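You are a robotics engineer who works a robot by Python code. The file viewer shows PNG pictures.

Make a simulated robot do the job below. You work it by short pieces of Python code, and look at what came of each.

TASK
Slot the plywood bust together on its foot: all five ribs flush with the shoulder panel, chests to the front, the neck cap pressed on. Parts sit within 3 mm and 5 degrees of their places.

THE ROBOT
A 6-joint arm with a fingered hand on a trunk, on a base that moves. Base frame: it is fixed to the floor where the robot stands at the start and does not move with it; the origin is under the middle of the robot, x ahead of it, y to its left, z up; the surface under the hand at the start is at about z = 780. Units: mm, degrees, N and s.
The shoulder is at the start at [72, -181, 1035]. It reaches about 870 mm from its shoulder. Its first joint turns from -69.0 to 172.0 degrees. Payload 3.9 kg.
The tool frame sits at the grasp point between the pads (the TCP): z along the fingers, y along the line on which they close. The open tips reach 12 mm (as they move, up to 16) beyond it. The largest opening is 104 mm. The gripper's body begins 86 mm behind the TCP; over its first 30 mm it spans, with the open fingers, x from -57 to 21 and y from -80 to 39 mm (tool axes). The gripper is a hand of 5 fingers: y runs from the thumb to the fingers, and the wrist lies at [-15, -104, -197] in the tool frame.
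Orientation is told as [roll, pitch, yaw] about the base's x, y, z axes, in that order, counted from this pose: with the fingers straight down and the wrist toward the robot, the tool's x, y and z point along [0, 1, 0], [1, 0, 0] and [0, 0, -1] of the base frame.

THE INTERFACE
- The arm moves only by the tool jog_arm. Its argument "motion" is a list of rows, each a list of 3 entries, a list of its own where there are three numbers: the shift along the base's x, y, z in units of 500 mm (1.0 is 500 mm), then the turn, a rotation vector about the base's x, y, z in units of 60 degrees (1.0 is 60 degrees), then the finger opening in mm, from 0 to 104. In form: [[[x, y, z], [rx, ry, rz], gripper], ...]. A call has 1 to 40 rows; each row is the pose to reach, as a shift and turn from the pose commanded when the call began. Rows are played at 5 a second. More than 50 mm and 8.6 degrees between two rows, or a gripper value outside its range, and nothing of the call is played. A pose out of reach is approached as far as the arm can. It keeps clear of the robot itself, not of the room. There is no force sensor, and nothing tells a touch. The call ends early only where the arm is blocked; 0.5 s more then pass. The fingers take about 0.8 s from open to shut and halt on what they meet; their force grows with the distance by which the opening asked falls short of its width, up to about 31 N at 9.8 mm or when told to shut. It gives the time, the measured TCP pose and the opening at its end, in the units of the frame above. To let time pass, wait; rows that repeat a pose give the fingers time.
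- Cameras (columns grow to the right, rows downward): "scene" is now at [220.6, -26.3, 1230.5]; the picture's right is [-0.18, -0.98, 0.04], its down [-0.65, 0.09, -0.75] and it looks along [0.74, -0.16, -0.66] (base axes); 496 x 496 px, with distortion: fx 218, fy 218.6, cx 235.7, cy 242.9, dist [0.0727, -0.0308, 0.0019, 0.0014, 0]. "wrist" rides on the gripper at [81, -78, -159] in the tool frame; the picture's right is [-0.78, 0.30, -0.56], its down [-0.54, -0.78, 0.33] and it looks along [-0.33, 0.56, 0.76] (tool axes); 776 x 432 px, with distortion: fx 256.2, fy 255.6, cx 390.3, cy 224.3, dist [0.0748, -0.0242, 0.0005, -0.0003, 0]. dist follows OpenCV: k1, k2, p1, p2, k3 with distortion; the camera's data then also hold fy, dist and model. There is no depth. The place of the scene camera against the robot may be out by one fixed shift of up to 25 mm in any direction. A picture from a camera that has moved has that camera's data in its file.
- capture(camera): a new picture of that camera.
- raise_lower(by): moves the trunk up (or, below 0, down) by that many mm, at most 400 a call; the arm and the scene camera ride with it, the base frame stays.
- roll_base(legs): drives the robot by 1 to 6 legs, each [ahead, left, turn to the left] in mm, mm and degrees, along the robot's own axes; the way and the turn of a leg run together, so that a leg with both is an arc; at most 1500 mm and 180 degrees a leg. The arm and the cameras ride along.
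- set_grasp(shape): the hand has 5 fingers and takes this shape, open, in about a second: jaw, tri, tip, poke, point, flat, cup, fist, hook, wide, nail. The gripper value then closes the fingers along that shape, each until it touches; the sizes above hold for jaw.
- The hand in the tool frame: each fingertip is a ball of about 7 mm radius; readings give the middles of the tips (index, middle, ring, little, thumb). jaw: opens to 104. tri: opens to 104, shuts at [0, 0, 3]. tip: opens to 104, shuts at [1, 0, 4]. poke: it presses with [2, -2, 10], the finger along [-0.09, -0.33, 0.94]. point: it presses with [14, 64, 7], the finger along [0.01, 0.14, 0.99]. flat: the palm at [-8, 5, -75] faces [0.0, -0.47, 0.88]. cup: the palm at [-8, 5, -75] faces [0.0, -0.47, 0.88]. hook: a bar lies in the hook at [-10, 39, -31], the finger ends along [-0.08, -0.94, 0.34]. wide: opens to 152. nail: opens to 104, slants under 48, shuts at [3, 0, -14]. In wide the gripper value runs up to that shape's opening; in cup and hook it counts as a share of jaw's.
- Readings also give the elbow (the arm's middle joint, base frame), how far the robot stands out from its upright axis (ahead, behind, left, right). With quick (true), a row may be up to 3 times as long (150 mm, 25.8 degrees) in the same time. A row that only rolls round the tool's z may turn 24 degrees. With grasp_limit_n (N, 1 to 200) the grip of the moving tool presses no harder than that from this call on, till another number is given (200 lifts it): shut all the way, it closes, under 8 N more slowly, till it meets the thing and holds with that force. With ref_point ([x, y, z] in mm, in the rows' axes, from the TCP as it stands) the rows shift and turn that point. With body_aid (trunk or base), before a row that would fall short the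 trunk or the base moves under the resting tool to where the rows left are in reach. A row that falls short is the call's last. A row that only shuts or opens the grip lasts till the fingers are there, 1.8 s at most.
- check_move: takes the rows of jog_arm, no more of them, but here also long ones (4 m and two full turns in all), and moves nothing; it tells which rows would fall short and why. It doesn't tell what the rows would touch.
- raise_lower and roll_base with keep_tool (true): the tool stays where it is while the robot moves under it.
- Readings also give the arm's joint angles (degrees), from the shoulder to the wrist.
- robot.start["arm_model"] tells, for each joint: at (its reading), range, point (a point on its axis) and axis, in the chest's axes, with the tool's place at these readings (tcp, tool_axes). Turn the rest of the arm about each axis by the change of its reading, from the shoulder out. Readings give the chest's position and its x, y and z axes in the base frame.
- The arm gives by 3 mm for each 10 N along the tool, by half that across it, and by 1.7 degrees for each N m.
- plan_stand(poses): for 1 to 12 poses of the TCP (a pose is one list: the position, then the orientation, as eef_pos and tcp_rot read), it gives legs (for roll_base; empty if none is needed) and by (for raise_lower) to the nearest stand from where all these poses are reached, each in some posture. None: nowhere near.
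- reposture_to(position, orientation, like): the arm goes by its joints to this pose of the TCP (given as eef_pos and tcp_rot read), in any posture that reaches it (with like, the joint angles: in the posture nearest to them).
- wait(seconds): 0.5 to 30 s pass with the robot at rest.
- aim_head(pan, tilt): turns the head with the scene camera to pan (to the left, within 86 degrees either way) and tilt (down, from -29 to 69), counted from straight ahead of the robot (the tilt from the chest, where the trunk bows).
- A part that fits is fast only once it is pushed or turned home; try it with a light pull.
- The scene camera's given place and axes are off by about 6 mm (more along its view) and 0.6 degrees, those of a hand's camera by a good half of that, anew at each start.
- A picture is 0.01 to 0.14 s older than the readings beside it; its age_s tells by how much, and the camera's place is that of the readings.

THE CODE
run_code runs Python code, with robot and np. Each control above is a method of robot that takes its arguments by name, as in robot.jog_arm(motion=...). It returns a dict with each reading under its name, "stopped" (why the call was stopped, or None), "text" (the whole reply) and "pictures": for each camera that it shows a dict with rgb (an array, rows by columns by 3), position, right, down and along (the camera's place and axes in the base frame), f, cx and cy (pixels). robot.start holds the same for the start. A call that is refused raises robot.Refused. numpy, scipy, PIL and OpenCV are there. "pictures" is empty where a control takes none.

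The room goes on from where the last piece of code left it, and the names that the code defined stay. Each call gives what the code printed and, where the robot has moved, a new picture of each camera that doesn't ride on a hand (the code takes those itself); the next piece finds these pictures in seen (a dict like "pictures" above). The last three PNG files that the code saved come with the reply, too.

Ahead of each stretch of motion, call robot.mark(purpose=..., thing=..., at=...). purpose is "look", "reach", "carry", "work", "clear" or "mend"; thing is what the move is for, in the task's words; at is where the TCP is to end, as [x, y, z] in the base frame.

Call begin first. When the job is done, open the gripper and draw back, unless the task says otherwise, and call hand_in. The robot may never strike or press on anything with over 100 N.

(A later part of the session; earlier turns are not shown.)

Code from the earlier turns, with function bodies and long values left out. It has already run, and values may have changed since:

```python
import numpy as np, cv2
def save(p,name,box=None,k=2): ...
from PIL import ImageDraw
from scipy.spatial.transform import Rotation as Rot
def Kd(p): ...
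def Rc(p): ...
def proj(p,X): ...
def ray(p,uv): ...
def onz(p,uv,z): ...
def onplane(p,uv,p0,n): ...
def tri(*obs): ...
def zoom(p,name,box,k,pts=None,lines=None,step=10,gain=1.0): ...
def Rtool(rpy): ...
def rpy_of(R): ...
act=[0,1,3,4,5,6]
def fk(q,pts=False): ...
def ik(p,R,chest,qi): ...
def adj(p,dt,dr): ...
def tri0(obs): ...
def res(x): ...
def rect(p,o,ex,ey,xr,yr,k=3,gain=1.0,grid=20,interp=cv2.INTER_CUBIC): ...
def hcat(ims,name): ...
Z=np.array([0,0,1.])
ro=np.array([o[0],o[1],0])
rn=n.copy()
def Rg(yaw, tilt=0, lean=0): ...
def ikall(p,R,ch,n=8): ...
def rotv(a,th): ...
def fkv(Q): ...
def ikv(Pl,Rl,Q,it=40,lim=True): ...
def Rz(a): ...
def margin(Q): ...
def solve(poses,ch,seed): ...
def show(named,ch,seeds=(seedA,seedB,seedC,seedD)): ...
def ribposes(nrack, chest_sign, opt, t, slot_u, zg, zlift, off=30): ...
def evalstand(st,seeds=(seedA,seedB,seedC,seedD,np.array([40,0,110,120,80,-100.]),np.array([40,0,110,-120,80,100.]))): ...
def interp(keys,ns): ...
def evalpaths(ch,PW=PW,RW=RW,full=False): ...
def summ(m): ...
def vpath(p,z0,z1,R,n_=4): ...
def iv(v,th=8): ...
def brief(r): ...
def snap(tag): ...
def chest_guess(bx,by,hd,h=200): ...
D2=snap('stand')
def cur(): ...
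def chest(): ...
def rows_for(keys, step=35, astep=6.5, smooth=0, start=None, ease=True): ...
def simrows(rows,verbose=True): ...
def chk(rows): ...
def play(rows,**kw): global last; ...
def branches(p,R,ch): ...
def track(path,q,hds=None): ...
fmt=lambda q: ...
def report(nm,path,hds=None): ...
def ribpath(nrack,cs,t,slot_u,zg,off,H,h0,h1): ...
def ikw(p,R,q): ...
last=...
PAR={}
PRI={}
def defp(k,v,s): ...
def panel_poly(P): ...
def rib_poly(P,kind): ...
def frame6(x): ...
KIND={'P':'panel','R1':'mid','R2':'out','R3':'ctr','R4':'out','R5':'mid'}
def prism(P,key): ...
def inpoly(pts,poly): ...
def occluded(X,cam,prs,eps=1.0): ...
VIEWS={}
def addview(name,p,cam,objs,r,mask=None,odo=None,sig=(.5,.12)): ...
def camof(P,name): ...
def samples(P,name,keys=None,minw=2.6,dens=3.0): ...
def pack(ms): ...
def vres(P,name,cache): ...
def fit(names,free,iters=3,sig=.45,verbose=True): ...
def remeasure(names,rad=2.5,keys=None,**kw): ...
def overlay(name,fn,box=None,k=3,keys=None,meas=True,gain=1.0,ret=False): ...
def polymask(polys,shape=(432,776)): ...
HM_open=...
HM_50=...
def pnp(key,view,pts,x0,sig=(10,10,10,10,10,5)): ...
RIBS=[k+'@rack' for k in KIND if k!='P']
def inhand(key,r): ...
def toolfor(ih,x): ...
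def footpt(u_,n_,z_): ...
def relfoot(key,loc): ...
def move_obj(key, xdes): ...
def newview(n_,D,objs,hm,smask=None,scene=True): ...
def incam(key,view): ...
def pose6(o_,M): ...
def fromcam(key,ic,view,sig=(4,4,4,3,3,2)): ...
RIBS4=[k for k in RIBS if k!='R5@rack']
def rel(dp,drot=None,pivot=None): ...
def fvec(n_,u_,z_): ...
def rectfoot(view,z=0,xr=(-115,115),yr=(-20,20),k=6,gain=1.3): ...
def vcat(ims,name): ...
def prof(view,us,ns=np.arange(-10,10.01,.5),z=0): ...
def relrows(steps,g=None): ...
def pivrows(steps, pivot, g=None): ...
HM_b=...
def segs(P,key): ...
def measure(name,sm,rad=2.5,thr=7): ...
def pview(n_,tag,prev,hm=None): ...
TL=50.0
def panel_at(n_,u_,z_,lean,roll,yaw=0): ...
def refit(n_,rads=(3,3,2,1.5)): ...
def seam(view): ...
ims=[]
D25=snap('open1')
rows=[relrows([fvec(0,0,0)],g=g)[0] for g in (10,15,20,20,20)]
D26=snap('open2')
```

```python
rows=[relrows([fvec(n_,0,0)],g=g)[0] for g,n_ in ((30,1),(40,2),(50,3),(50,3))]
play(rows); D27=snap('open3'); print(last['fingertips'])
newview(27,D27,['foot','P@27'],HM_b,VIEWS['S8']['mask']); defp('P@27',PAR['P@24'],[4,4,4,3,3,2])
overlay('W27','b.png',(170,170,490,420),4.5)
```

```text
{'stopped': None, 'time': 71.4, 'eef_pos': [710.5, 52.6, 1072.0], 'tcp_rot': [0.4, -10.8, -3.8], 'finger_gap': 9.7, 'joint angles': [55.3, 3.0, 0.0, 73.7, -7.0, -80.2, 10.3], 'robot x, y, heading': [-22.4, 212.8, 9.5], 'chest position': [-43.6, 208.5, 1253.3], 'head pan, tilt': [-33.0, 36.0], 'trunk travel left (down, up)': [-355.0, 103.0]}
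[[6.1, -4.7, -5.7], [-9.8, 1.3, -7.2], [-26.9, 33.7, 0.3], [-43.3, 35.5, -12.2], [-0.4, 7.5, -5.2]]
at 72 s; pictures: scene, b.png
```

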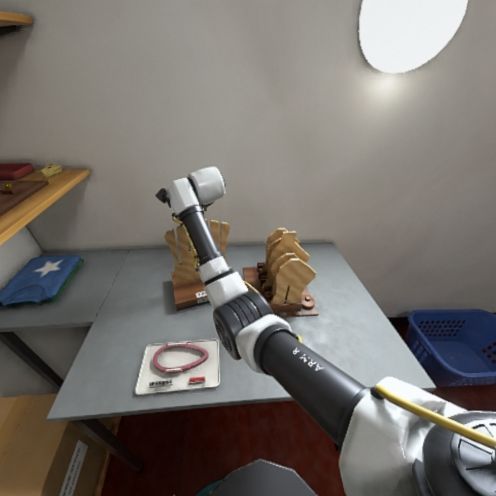

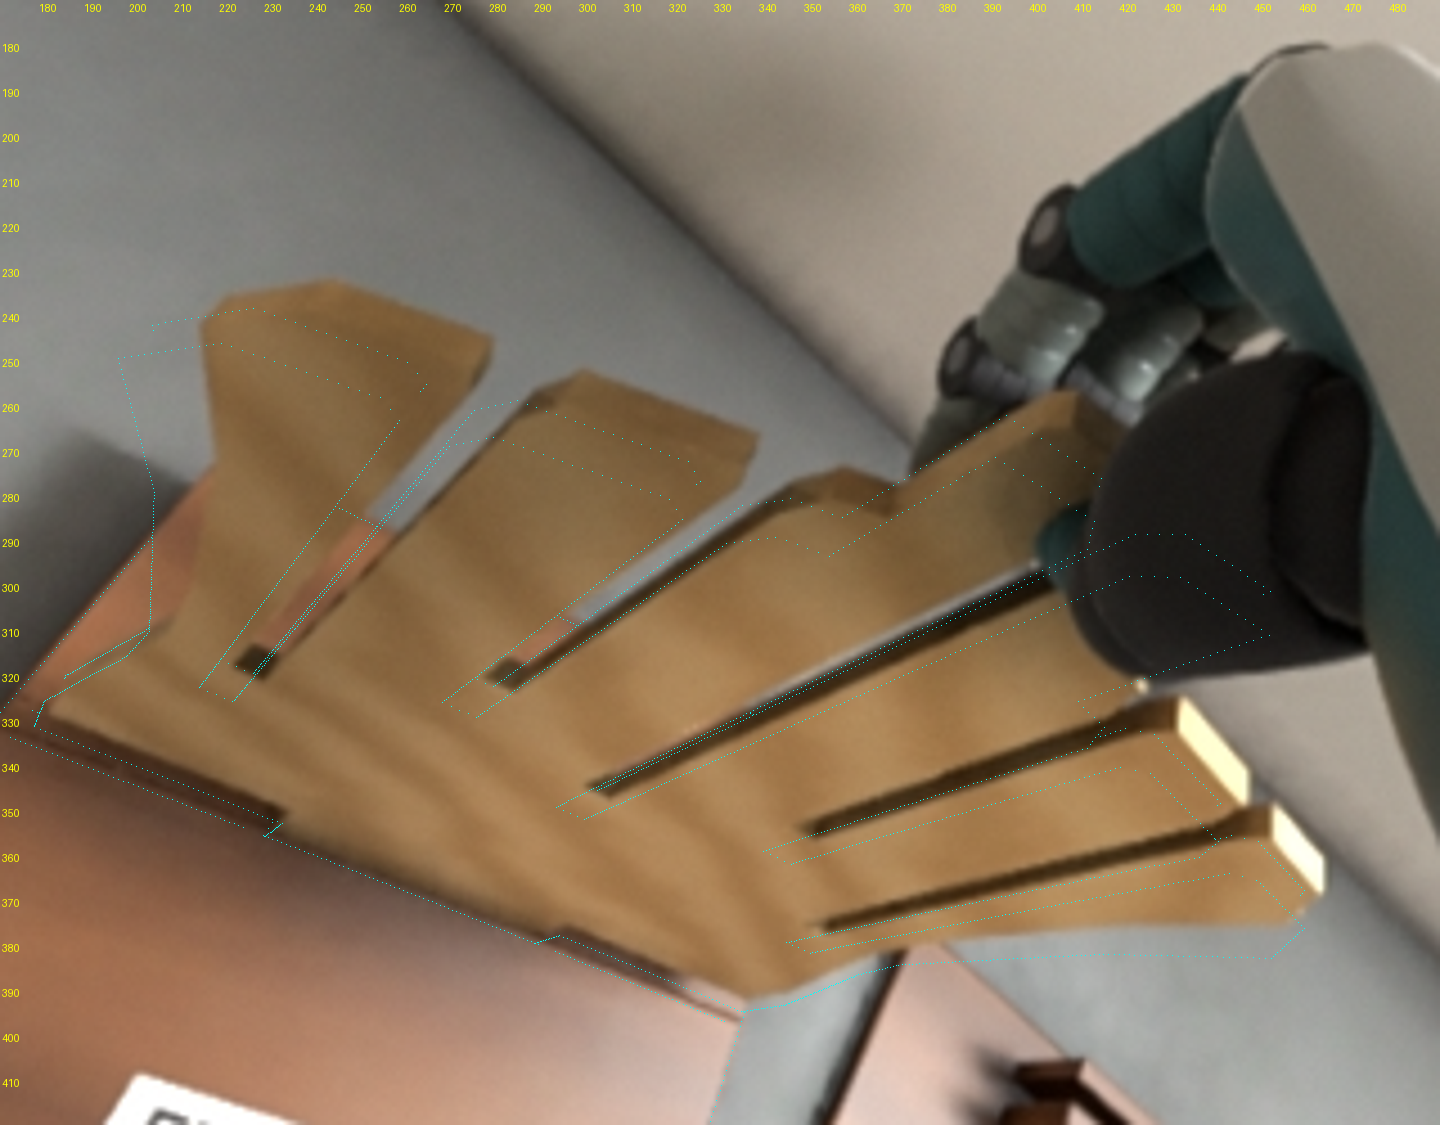

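```python
rows=[relrows([fvec(0,0,0)],g=g)[0] for g in (65,85,104,104)]
play(rows); D28=snap('open4'); print(last['fingertips'])
newview(28,D28,['foot','P@28'],HM_b,VIEWS['S8']['mask']); defp('P@28',PAR['P@24'],[4,4,4,3,3,2])
overlay('W28','b.png',(170,170,490,420),4.5)
```

```text
{'stopped': None, 'time': 86.2, 'eef_pos': [713.7, 51.8, 1067.5], 'tcp_rot': [0.9, -11.4, -3.6], 'finger_gap': 99.2, 'joint angles': [54.4, 3.2, 0.0, 74.8, -6.3, -79.5, 10.2], 'robot x, y, heading': [-22.3, 212.8, 9.6], 'chest position': [-38.9, 207.1, 1252.4], 'head pan, tilt': [-33.0, 36.0], 'trunk travel left (down, up)': [-355.0, 103.0]}
[[5.6, 56.6, 3.2], [-10.4, 58.9, 4.5], [-27.4, 59.1, -0.2], [-43.6, 56.9, -19.1], [1.7, -48.3, 4.0]]
at 86 s; pictures: scene, b.png
```

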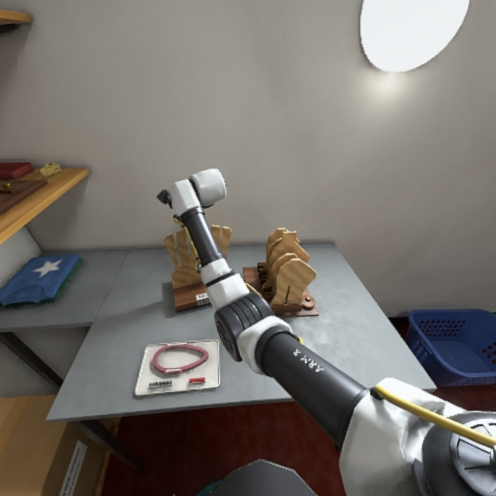

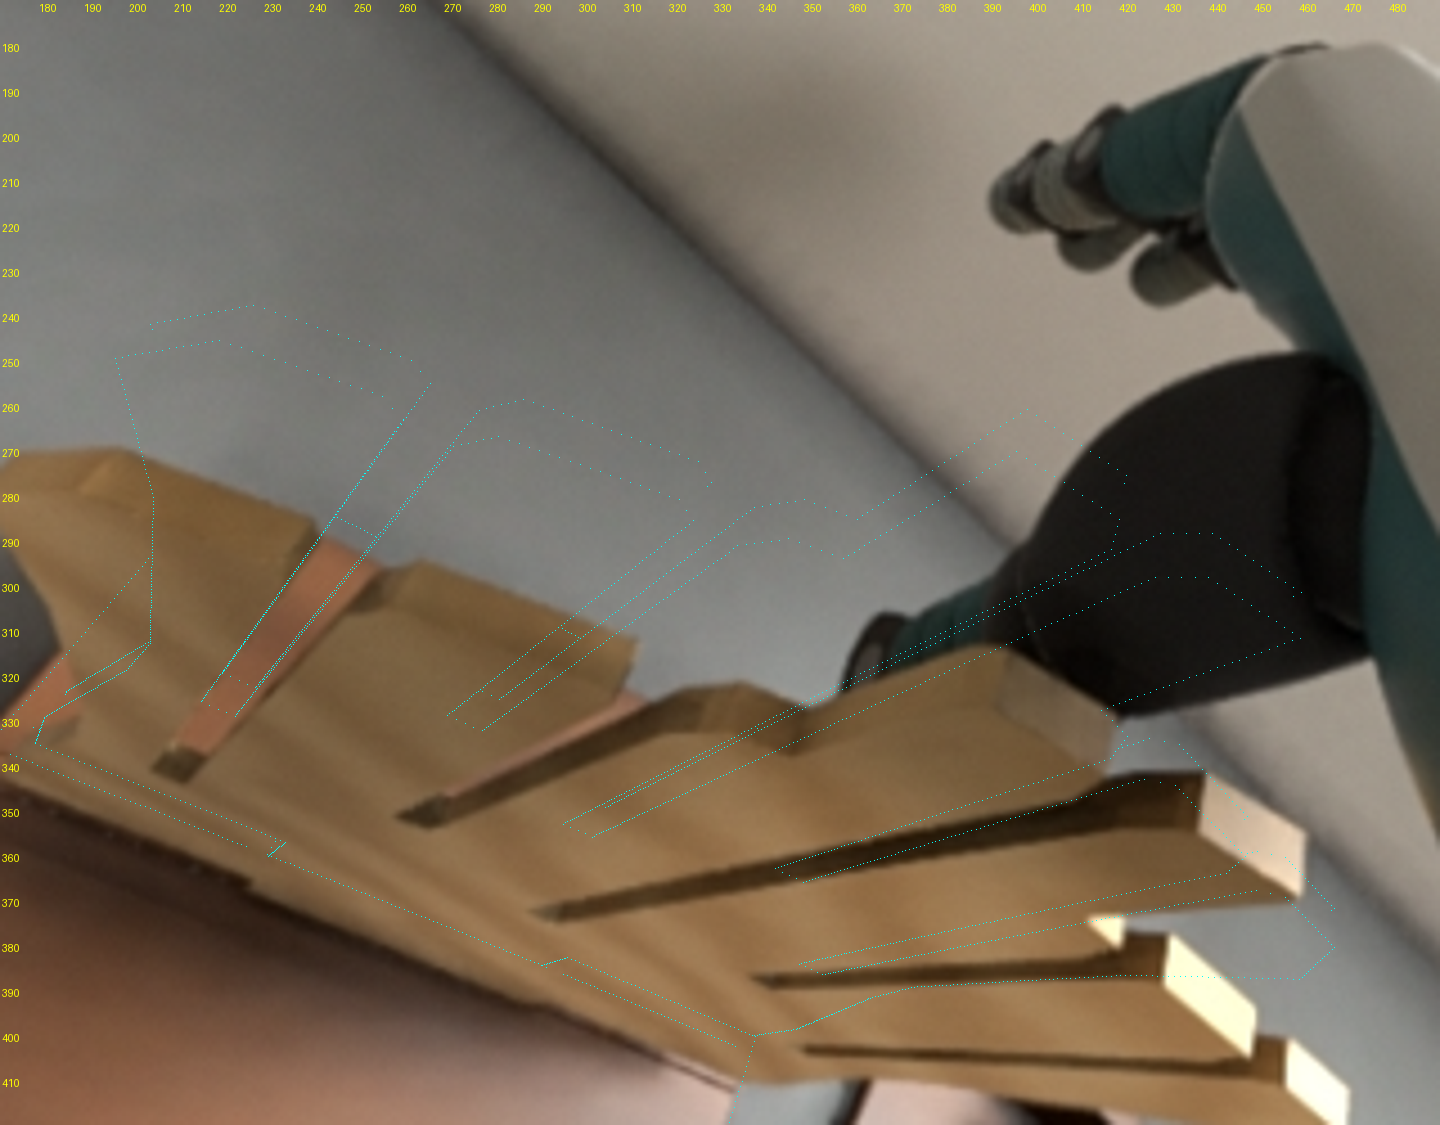

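```python
VIEWS['W28']['mask']=polymask([[(355,325),(362,302),(400,280),(420,250),(385,215),(420,185),(470,172),(776,290),(776,432),(500,432),(474,320),(420,331),(395,311)]])
VIEWS['W28']['objs']=['P@28']; VIEWS['S28']['objs']=['P@28']
pnp('P@28','W28',[((97,216.7,-3),(187,279)),((72,78,-3),(207,342)),((36,129,-3),(261,352)),((0,101,-3),(290,373)),((-36,129,-3),(338,387.5)),((-72,78,-3),(349,403)),((21.8,280,-3),(391,324.5)),((-21.8,280,-3),(458,369)),((40,0,-3),(226,364.5))],PAR['P@24'],(30,30,30,20,20,20))
for rad in (3,2,1.5):
    remeasure(['W28','S28'],rad); fit(['W28','S28'],['P@28'],2)
k='P@28'; print(PAR[k].round(2),PAR['P@24'].round(2),relfoot(k,[0,-TL,0]),relfoot(k,[0,280,0]))
ih=inhand(k,last); print('tips in panel frame',((np.array(last['fingertips'])-ih[0])@ih[1]).round(1).tolist())
VIEWS['W28']['objs']=['P@28','foot','rack']; VIEWS['S28']['objs']=['P@28','foot','rack']
overlay('W28','b.png',(60,200,520,432),3.2,meas=False); overlay('S28','a.png',(140,190,270,320),8,meas=False)
```

```text
P@28 [670.29  57.66 840.58  -5.99  -3.87   0.31] 4.1
{'W28': (523, 0.14), 'S28': (38, 0.31)}
{'W28': (520, 0.13), 'S28': (37, 0.26)}
{'W28': (516, 0.13), 'S28': (37, 0.26)}
[669.61  58.07 840.33  -6.16  -3.81   0.37] [679.47  56.47 838.78  -5.49  -0.15  -0.09] [ -7.19   1.44 -28.64] [-29.15  -0.44 300.62]
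tips in panel frame [[8.2, 228.1, 115.7], [-7.7, 226.9, 118.9], [-24.7, 231.4, 119.3], [-41.4, 249.6, 115.4], [-0.4, 213.4, 12.1]]
at 86 s; pictures: b.png, a.png
```

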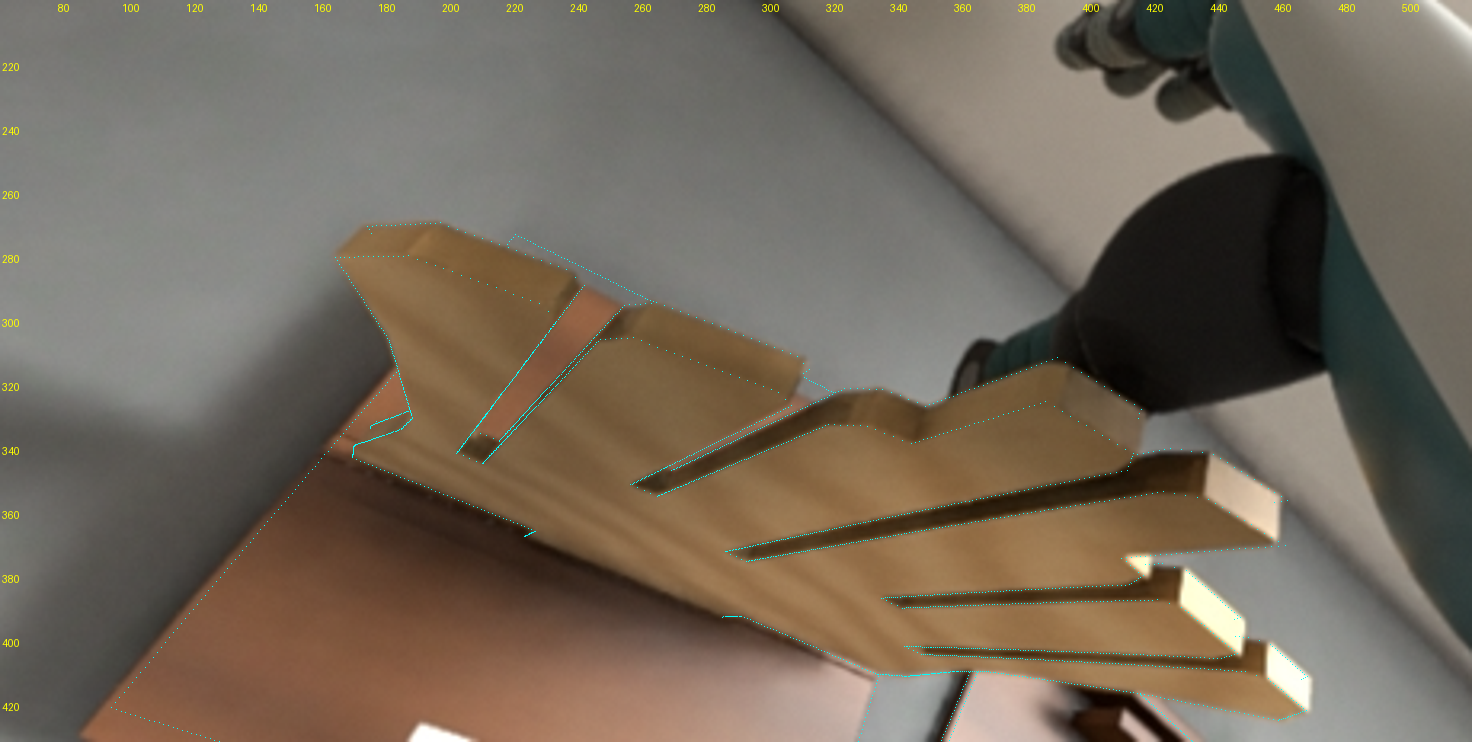

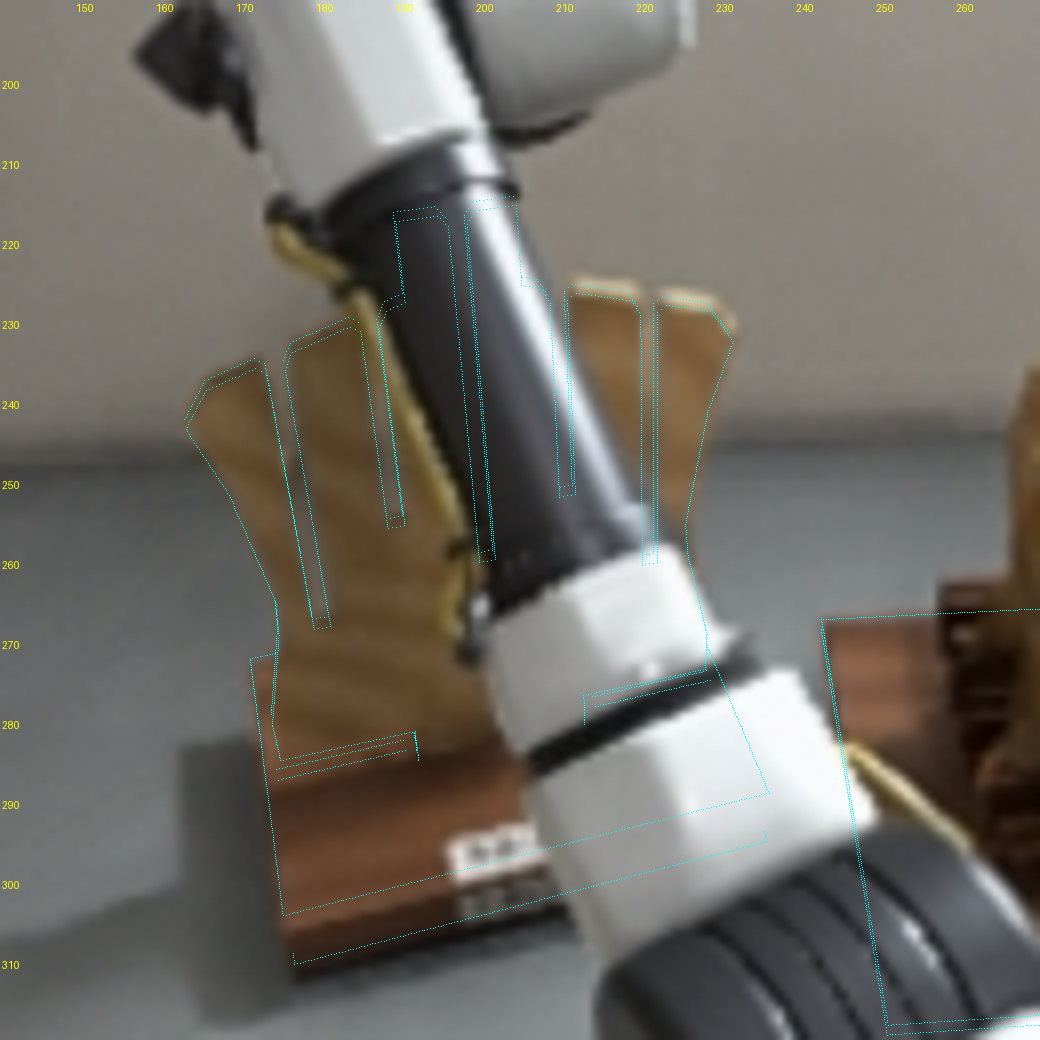

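```python
steps=[fvec(n_,0,0) for n_ in (3,7,12,17,22,28,34,40)]
play(relrows(steps,g=104)); print(last['fingertips']); D29=snap('free')
VIEWS_28=None
newview(29,D29,['foot','P@29'],HM_open,VIEWS['S8']['mask']); defp('P@29',PAR['P@28']*[1,1,1,1,0,0]+[2,0,-1.5,0,0,0],[4,4,4,3,3,2])
overlay('W29','b.png',(60,200,520,432),3.2,meas=False); overlay('S29','a.png',(140,190,270,320),8,meas=False)
```

```text
{'stopped': None, 'time': 88.3, 'eef_pos': [748.9, 48.7, 1067.1], 'tcp_rot': [0.9, -10.8, -3.6], 'finger_gap': 99.8, 'joint angles': [61.6, 4.0, 0.0, 59.7, -5.7, -72.4, 10.3], 'robot x, y, heading': [-22.4, 212.8, 9.5], 'chest position': [-41.1, 208.3, 1251.8], 'head pan, tilt': [-33.0, 36.0], 'trunk travel left (down, up)': [-355.0, 103.0]}
[[5.6, 56.6, 3.2], [-10.4, 58.9, 4.5], [-27.4, 59.1, -0.2], [-43.6, 56.9, -19.1], [-0.2, -58.8, 0.6]]
at 88 s; pictures: scene, b.png, a.png
```

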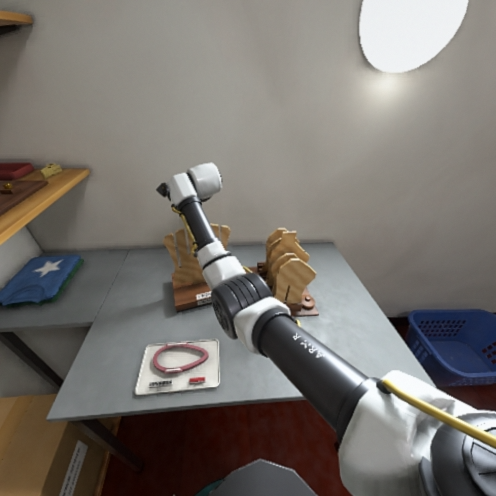

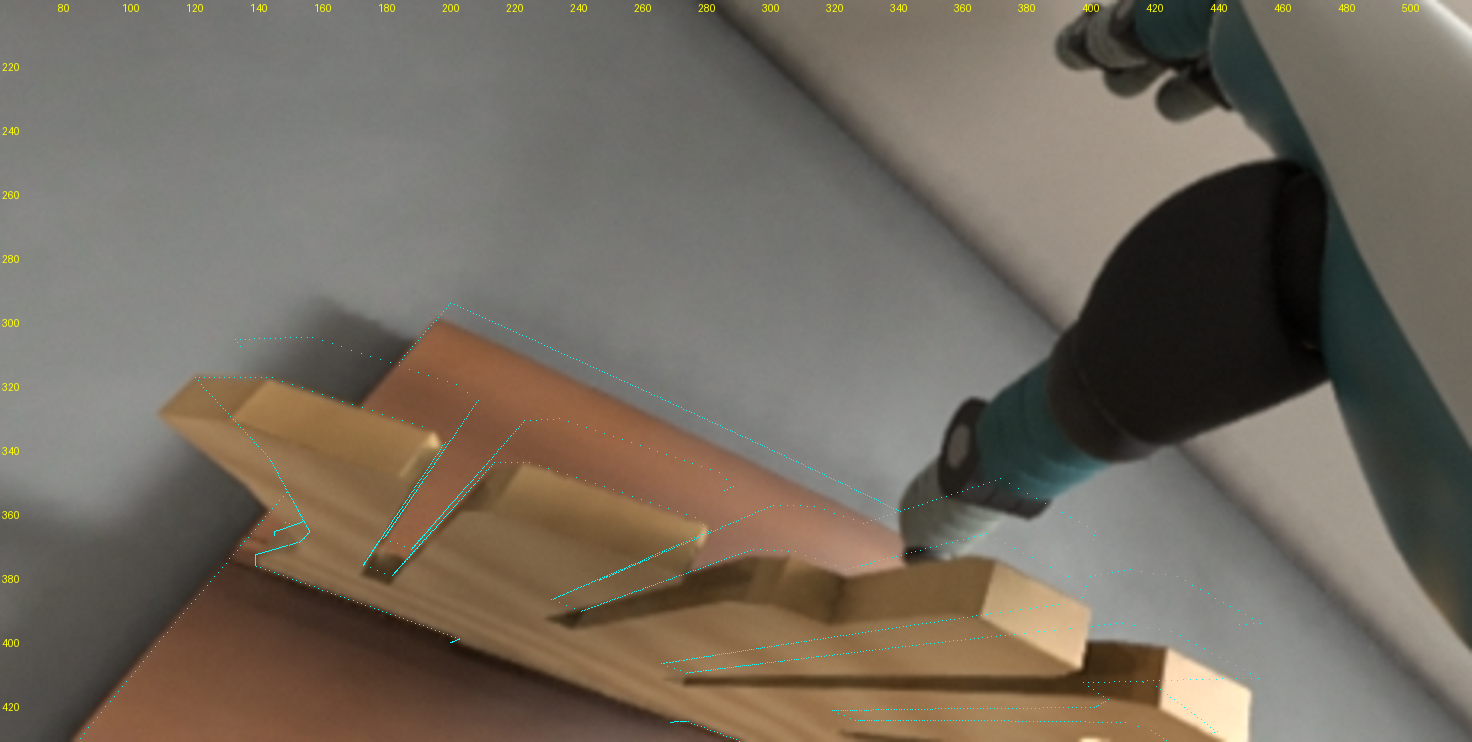

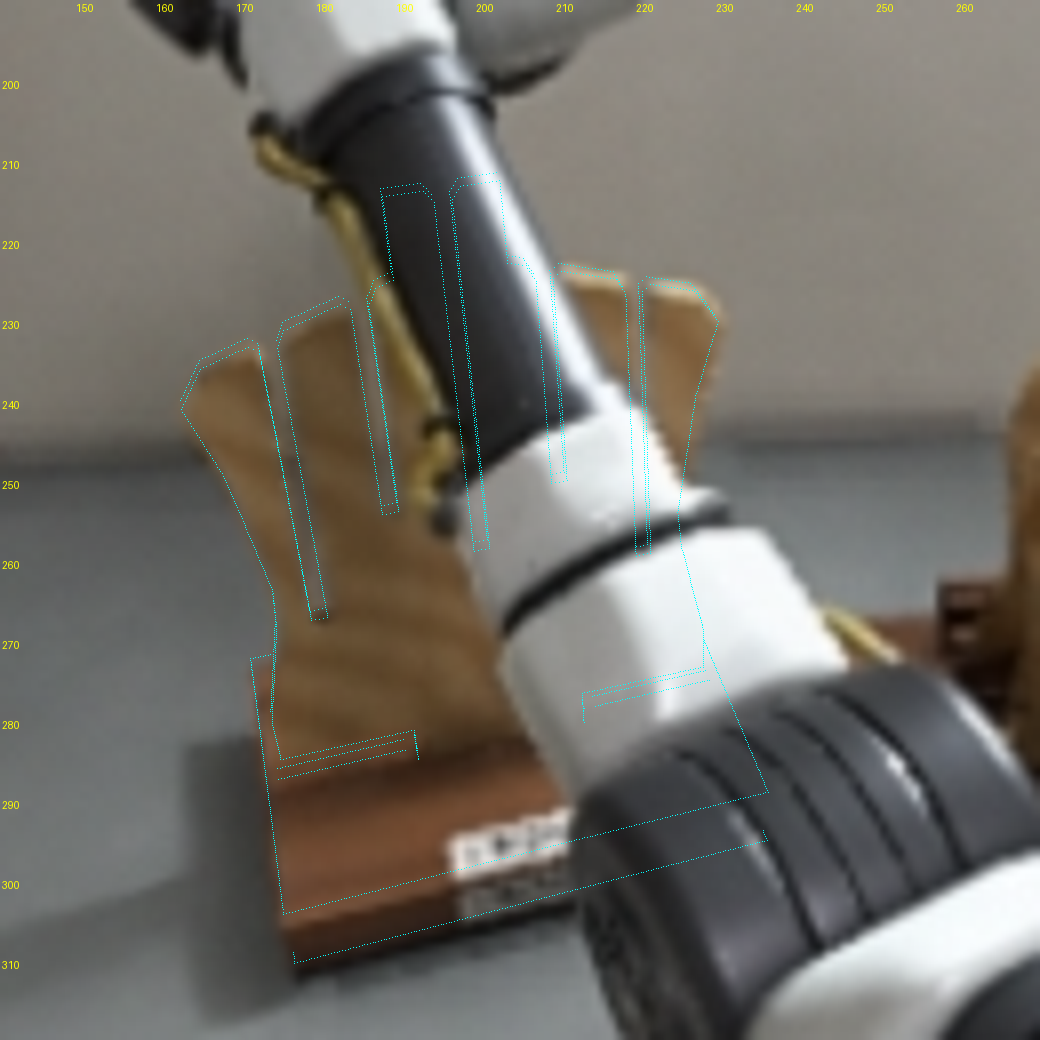

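```python
p,R=cur()
robot.mark(purpose='clear',thing='shoulder panel',at=[600.,-40.,1170.])
rows=rows_for([(p+Z*100+fvec(-3,0,0),Rg(-5,0,-5),80),(np.array([600,-40,1165.]),Rg(-14,-15),40)],step=34,smooth=.8)
print(rpy_of(Rg(-5,0,-5)))
if chk(rows):
    play(rows); D30=snap('clear'); print(last['fingertips'])
    defp('foot0',PAR['foot'],1); FOOT0=PAR['foot'].copy()
    PAR['foot'][0]-=7; PAR['foot'][1]+=1.5; PRI['foot']=(PAR['foot'].copy(),np.array([5,5,2,.3]))
    defp('P@in',np.r_[footpt(0,0,20),PAR['foot'][2],-1.6,0],[3,3,2,1,2,1])
    defp('R5@b',PAR['R5@rack'],[3,3,1,2,2,.4])
    OBJ=['foot','rack','P@in']+RIBS4+['R5@b']; KIND['R5']='mid'
    newview(30,D30,OBJ,HM_50)
    overlay('W30','b.png',(0,80,500,432),3,meas=False); overlay('S30','a.png',(140,190,330,330),6,meas=False)
```

```text
[ 0. -5. -5.]
rows 10 min margin 3.3 max dq 8.1 err 0.0 end [  61.    7.   86.  -21. -112.    0.]
every row is in reach
{'stopped': None, 'time': 90.8, 'eef_pos': [604.0, -39.2, 1168.1], 'tcp_rot': [-15.1, -0.1, -14.0], 'finger_gap': 37.8, 'joint angles': [62.0, 6.3, 0.0, 85.0, -21.9, -111.3, 0.0], 'robot x, y, heading': [-22.3, 212.8, 9.6], 'chest position': [-41.5, 208.0, 1251.8], 'head pan, tilt': [-33.0, 36.0], 'trunk travel left (down, up)': [-355.0, 103.0]}
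[[5.6, 25.0, 3.6], [-10.8, 26.1, 3.5], [-27.9, 28.1, 0.0], [-41.9, 28.9, -12.0], [-0.3, -23.3, 1.5]]
at 91 s; pictures: scene, b.png, a.png
```

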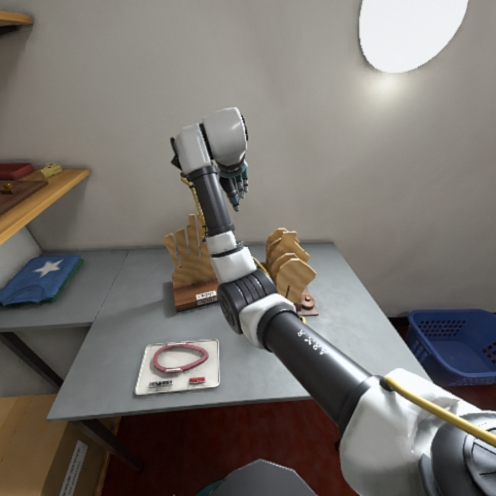

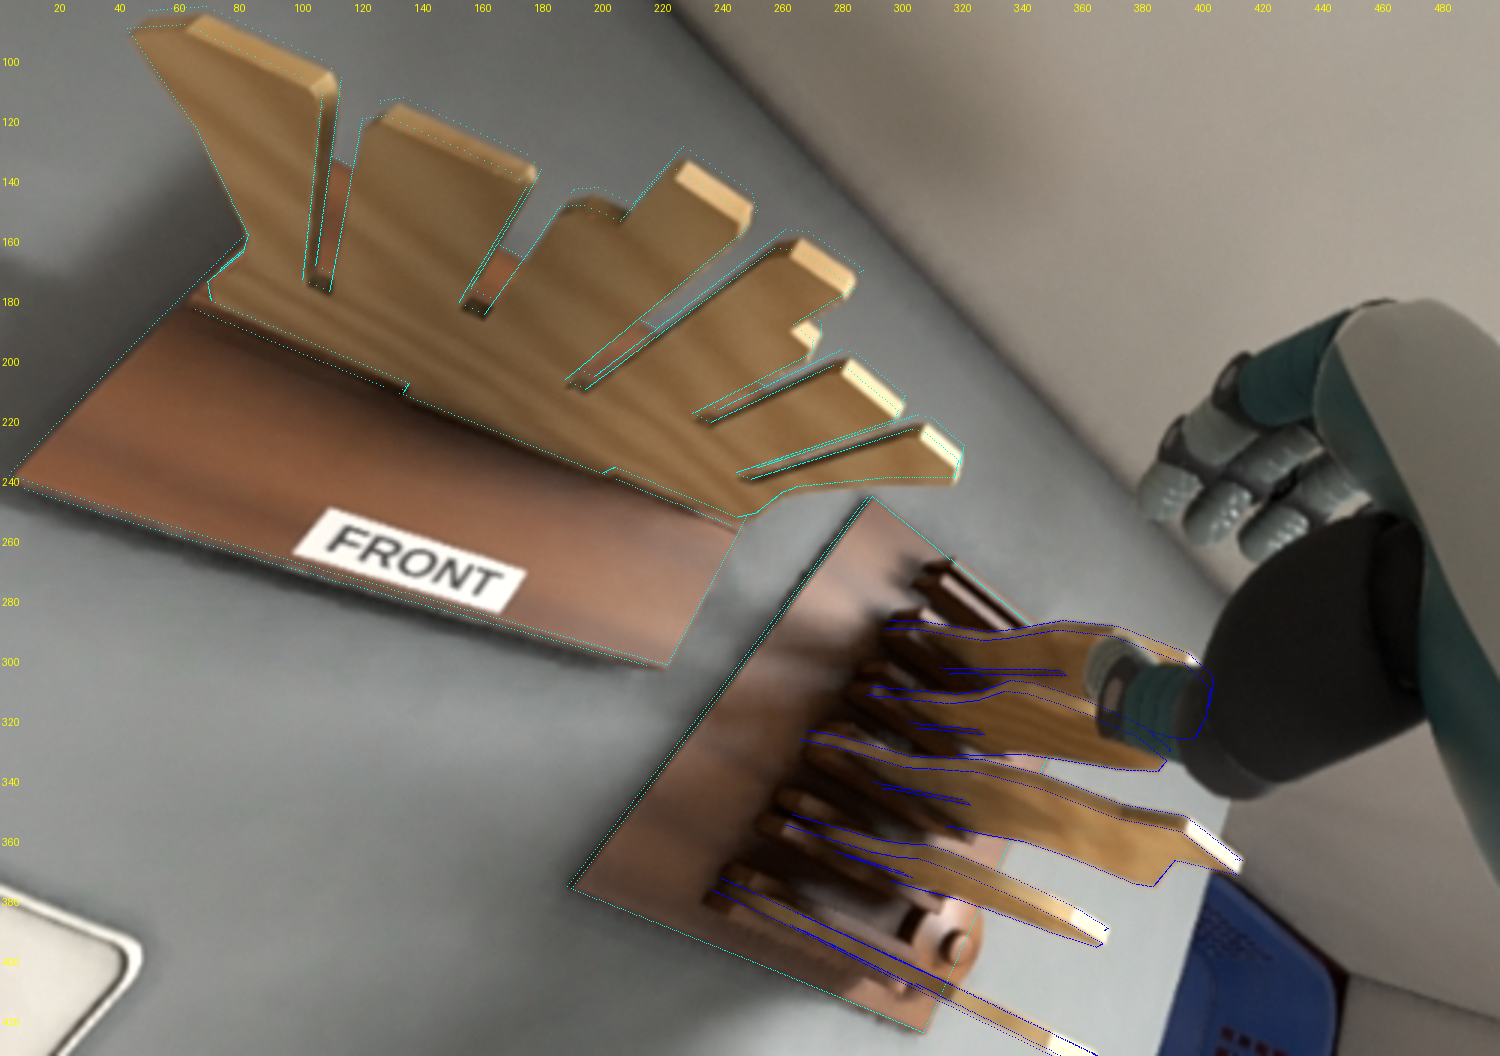

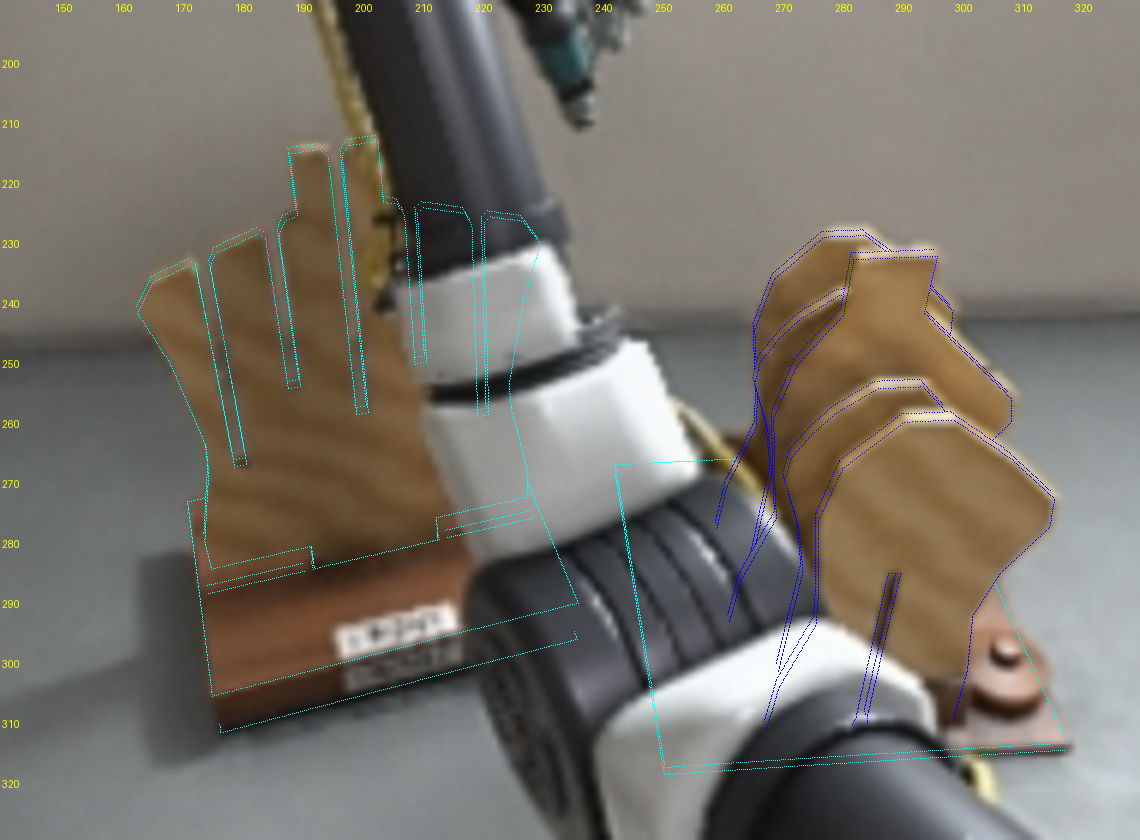

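```python
HM_40=polymask([[(375,235),(410,188),(470,172),(776,290),(776,432),(535,432),(472,330),(410,352),(362,328),(357,292),(398,292),(408,270),(380,252)]])
VIEWS['W30']['mask']=HM_40; VIEWS['S30']['mask']=polymask([[(185,140),(225,140),(236,228),(262,262),(300,300),(330,345),(215,345),(205,260),(198,220)]],(496,496))
del PAR['R5@b'],PRI['R5@b']
OBJ=['foot','rack','P@in']+RIBS
for v in ('W30','S30'): VIEWS[v]['objs']=OBJ
def anchor(k,s): PRI[k]=(PAR[k].copy(),np.array(s,float))
for k in RIBS[:4]: anchor(k,[.4,.4,.1,.3,.3,.1])
anchor('R5@rack',[2,2,.1,1,1,.1]); anchor('rack',[.7,.7,.2,.1])
for rad in (3,2,1.5):
    remeasure(['W30','S30'],rad); fit(['W30','S30'],['foot','P@in','rack']+RIBS+['v_W30','v_S30'],2,verbose=rad<2)
for k in ['foot','P@in','rack']+RIBS+['v_W30']: print(k,PAR[k].round(2))
print(relfoot('P@in',[0,0,0]),relfoot('P@in',[0,-20,0]),relfoot('P@in',[0,280,0]))
# clearance model
def cloud(key,st=5):
    poly,o_,M,t=prism(PAR,key); lo=poly.min(0); hi=poly.max(0)
    g=np.array(np.meshgrid(np.arange(lo[0],hi[0],st),np.arange(lo[1],hi[1],st))).reshape(2,-1).T; g=g[inpoly(g,poly)]
    e=np.vstack([np.linspace(a,b,int(np.linalg.norm(b-a)/2.5)+2) for a,b in zip(poly,np.roll(poly,-1,0))])
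    g=np.vstack([g,e]); return np.vstack([np.c_[g,np.full(len(g),s*t/2)] for s in (-1,1)])@M.T+o_
def handspheres(g):
    h=g/2; S=[];N=[]
    def cap(a,b,r1,r2,nm,n_=5):
        for s in np.linspace(0,1,n_): S.append(np.r_[np.array(a)*(1-s)+np.array(b)*s,r1*(1-s)+r2*s]); N.append(nm)
    for nm,x,dy,dz in (('index',6,0,4),('middle',-11,0,4),('ring',-27,1,0),('little',-42,3,-12)):
        tip=(x,7+h+dy,dz); dip=(x,15+h*.85+dy,dz-15); pip=(x+1,23+h*.5+dy,dz-33); mcp=(x+2,26,-80)
        cap(tip,dip,7,7.5,nm); cap(dip,pip,7.5,8.5,nm); cap(pip,mcp,8.5,10,nm,7)
    tip=(0,-8-h,3); ip=(0,-18-h,-16); mcp=(0,-29-min(h,25)*.5,-42)
    cap(tip,ip,7,8.5,'thumb'); cap(ip,mcp,8.5,10,'thumb'); cap(mcp,(0,-35,-85),13,15,'thumbbase',7)
    for x in (-40,-18,4): cap((x,22,-88),(x*.5-8,-52,-122),17,22,'palm',7)
    cap((-15,-55,-132),(-15,-104,-197),35,45,'wrist'); cap((86,-86,-170),(30,-90,-170),28,20,'camera')
    return np.array(S),np.array(N)
from scipy.spatial import cKDTree
def armspheres(q,ch):
    cp,cR=ch; p,R,Ps,As=fkv(np.array(q)[None]); Ps=Ps[0]@cR.T+cp; As=As[0]@cR.T
    el=Ps[2]; j5=Ps[3]; j6=Ps[4]; fe=j5+As[3]*((j6-j5)@As[3]); sh=Ps[1]
    S=[np.r_[a+(b-a)*s,r] for a,b,r in ((sh,el,60),(el,j5,58),(j5,fe,42),(fe,j6,50)) for s in np.linspace(0,1,7)]
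    return np.array(S)
def clearance(poses,keys,held=None,q=None,ch=None,top=4):
    trees={k:cKDTree(cloud(k)) for k in keys}; best={}; ch=ch or chest(); Q=np.array(last['joint angles'])[act][None] if q is None else np.array(q,float)[None]; mm=99
    for i,(p,R,g) in enumerate(poses):
        S,N=handspheres(g); C_=S[:,:3]@R.T+p; r=S[:,3]
        Q,e=ikv((ch[1].T@(p-ch[0]))[None],(ch[1].T@R)[None],Q,it=15 if i else 40,lim=False); A=armspheres(Q[0],ch); mm=min(mm,margin(Q)[0] if e[0]<1 else -99)
        C_=np.vstack([C_,A[:,:3]]); r=np.r_[r,A[:,3]]; N=np.r_[N,['arm']*len(A)]
        if held is not None: C_=np.vstack([C_,held@R.T+p]); r=np.r_[r,np.zeros(len(held))]; N=np.r_[N,['held']*len(held)]
        D={k:t.query(C_)[0]-r for k,t in trees.items()}; D['table']=np.where((C_-ro)@rn>-235,C_[:,2]-r-781,999); D['wall']=420-(C_-ro)@rn-r
        for k,d in D.items():
            j=d.argmin()
            if k not in best or d[j]<best[k][0]: best[k]=(round(float(d[j]),1),str(N[j]),i)
    print('joint margin %.0f'%mm,sorted(best.items(),key=lambda kv:kv[1][0])[:top],'q',Q[0].round(0))
def poses_of(rows,start=None):
    p0,Rs=start or cur(); return [(p0+np.array(d)*500,Rot.from_rotvec(np.radians(np.array(rv)*60)).as_matrix()@Rs,g) for d,rv,g in rows]
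def ribgrasp(key,c,z,t):
    o_,M=frame6(PAR[key]); yaw=PAR[key][3]; yaw=yaw if abs(yaw)<90 else yaw-180
    return o_+M@np.array([c,z,0]),Rg(yaw,t)
for t,c,z in [(-60,34,-42),(-60,32,-40),(-50,30,-36),(-45,28,-32),(-45,26,-30),(-35,24,-27)]:
    p,R=ribgrasp('R4@rack',c,z,t); tips=np.array([[6,0,4],[-11,0,4],[-27,0,0],[0,0,3]])@R.T+p; o_,M=frame6(PAR['R4@rack']); L=((tips-o_)@M)[:,:2]
    poly=PAR['out'].reshape(-1,2); dd=[round(cv2.pointPolygonTest(poly.astype(np.float32),tuple(map(float,l)),True),1) for l in L]
    print(t,c,z,'depth',dd,end=' '); clearance([(p,R,16)],['R3@rack','R5@rack','P@in'],top=3)
```

```text
{'W30': (853, 0.21), 'S30': (115, 0.23)}
foot [672.09  57.37  -6.05 818.9 ]
P@in [671.01  57.33 838.35  -6.28  -1.53  -0.12]
rack [ 558.59 -204.05  -18.83  787.6 ]
R1@rack [ 463.47 -172.09 1025.77  161.37    0.18    0.17]
R2@rack [ 501.31 -185.1  1012.42  -18.69   -0.14   -0.34]
R3@rack [ 539.42 -197.04 1065.62  161.23    0.07    0.05]
R4@rack [ 576.98 -210.7  1012.79  -18.56   -0.13    0.11]
R5@rack [ 615.12 -222.85 1025.36  161.31    0.04    0.07]
v_W30 [ 0.39 -0.18 -0.41  0.    0.13 -0.15]
[-1.06 -0.15 19.45] [-0.53 -0.2  -0.55] [ -8.53   0.44 299.35]
-60 34 -42 depth [18.0, 17.3, 9.6, 17.0] joint margin 34 [('R3@rack', (2.2, 'thumb', 0)), ('R5@rack', (5.7, 'ring', 0)), ('P@in', (45.0, 'palm', 0))] q [ 37.  11.  65. -54. -79.   2.]
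-60 32 -40 depth [18.8, 17.6, 9.3, 17.8] joint margin 34 [('R3@rack', (1.4, 'thumb', 0)), ('R5@rack', (5.3, 'middle', 0)), ('P@in', (46.2, 'palm', 0))] q [ 37.  11.  65. -54. -79.   2.]
-50 30 -36 depth [17.4, 18.7, 11.9, 17.3] joint margin 33 [('R3@rack', (0.5, 'thumb', 0)), ('R5@rack', (4.2, 'middle', 0)), ('P@in', (55.7, 'palm', 0))] q [ 37.  13.  72. -43. -82.   1.]
-45 28 -32 depth [16.6, 18.2, 12.3, 16.4] joint margin 31 [('R3@rack', (0.2, 'thumb', 0)), ('R5@rack', (4.3, 'middle', 0)), ('P@in', (64.1, 'palm', 0))] q [ 37.  15.  75. -37. -84.   1.]
-45 26 -30 depth [17.1, 17.9, 10.9, 16.8] joint margin 30 [('R3@rack', (0.2, 'thumb', 0)), ('R5@rack', (4.2, 'middle', 0)), ('P@in', (66.3, 'palm', 0))] q [ 37.  15.  75. -36. -85.   1.]
-35 24 -27 depth [15.6, 18.7, 11.5, 16.4] joint margin 27 [('R3@rack', (-0.8, 'thumb', 0)), ('R5@rack', (2.7, 'ring', 0)), ('P@in', (70.8, 'camera', 0))] q [ 37.  19.  80. -24. -88.   3.]
at 91 s; pictures: none, as the robot has not moved
```

```python
gp,gR=ribgrasp('R4@rack',35,-41,-60); pre=gp-gR[:,2]*42
rows=rows_for([(pre+Z*75-gR[:,2]*15,Rg(-18.6,-45),20),(pre,gR,16)],step=32,smooth=1)
clearance(poses_of(rows),['P@in']+RIBS)
if chk(rows):
    robot.mark(purpose='reach',thing='small rib (rear)',at=list(map(float,gp)))
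    play(rows); D31=snap('preR4'); print(last['fingertips'],gp,pre)
    HM_16=polymask([[(370,245),(400,195),(470,172),(776,290),(776,432),(535,432),(474,325),(410,340),(365,318),(360,280),(368,270)]])
    newview(31,D31,OBJ,HM_16,scene=False)
    overlay('W31','b.png',(100,100,560,432),3.3,meas=False)
```

```text
joint margin 5 [('P@in', (7.8, 'palm', 9)), ('R4@rack', (21.0, 'index', 9)), ('R3@rack', (24.3, 'thumb', 9)), ('R5@rack', (25.3, 'middle', 9))] q [ 41.   7.  63. -58. -81.   1.]
rows 10 min margin 5.2 max dq 4.7 err 0.0 end [ 41.   7.  63. -58. -81.   1.]
every row is in reach
{'stopped': None, 'time': 93.3, 'eef_pos': [596.0, -143.7, 991.0], 'tcp_rot': [-60.0, 0.3, -18.6], 'finger_gap': 14.1, 'joint angles': [40.1, 6.3, 0.0, 64.2, -58.3, -81.4, 1.0], 'robot x, y, heading': [-22.3, 212.8, 9.6], 'chest position': [-42.6, 207.1, 1251.5], 'head pan, tilt': [-33.0, 36.0], 'trunk travel left (down, up)': [-355.0, 103.0]}
[[6.4, 14.9, 4.5], [-11.1, 14.8, 3.7], [-26.1, 16.1, 0.4], [-41.9, 18.7, -11.5], [-0.4, -16.2, 2.8]] [ 588.22882534 -177.47505152  971.85861619] [ 599.80720213 -142.99402498  992.85861619]
at 93 s; pictures: scene, b.png
```

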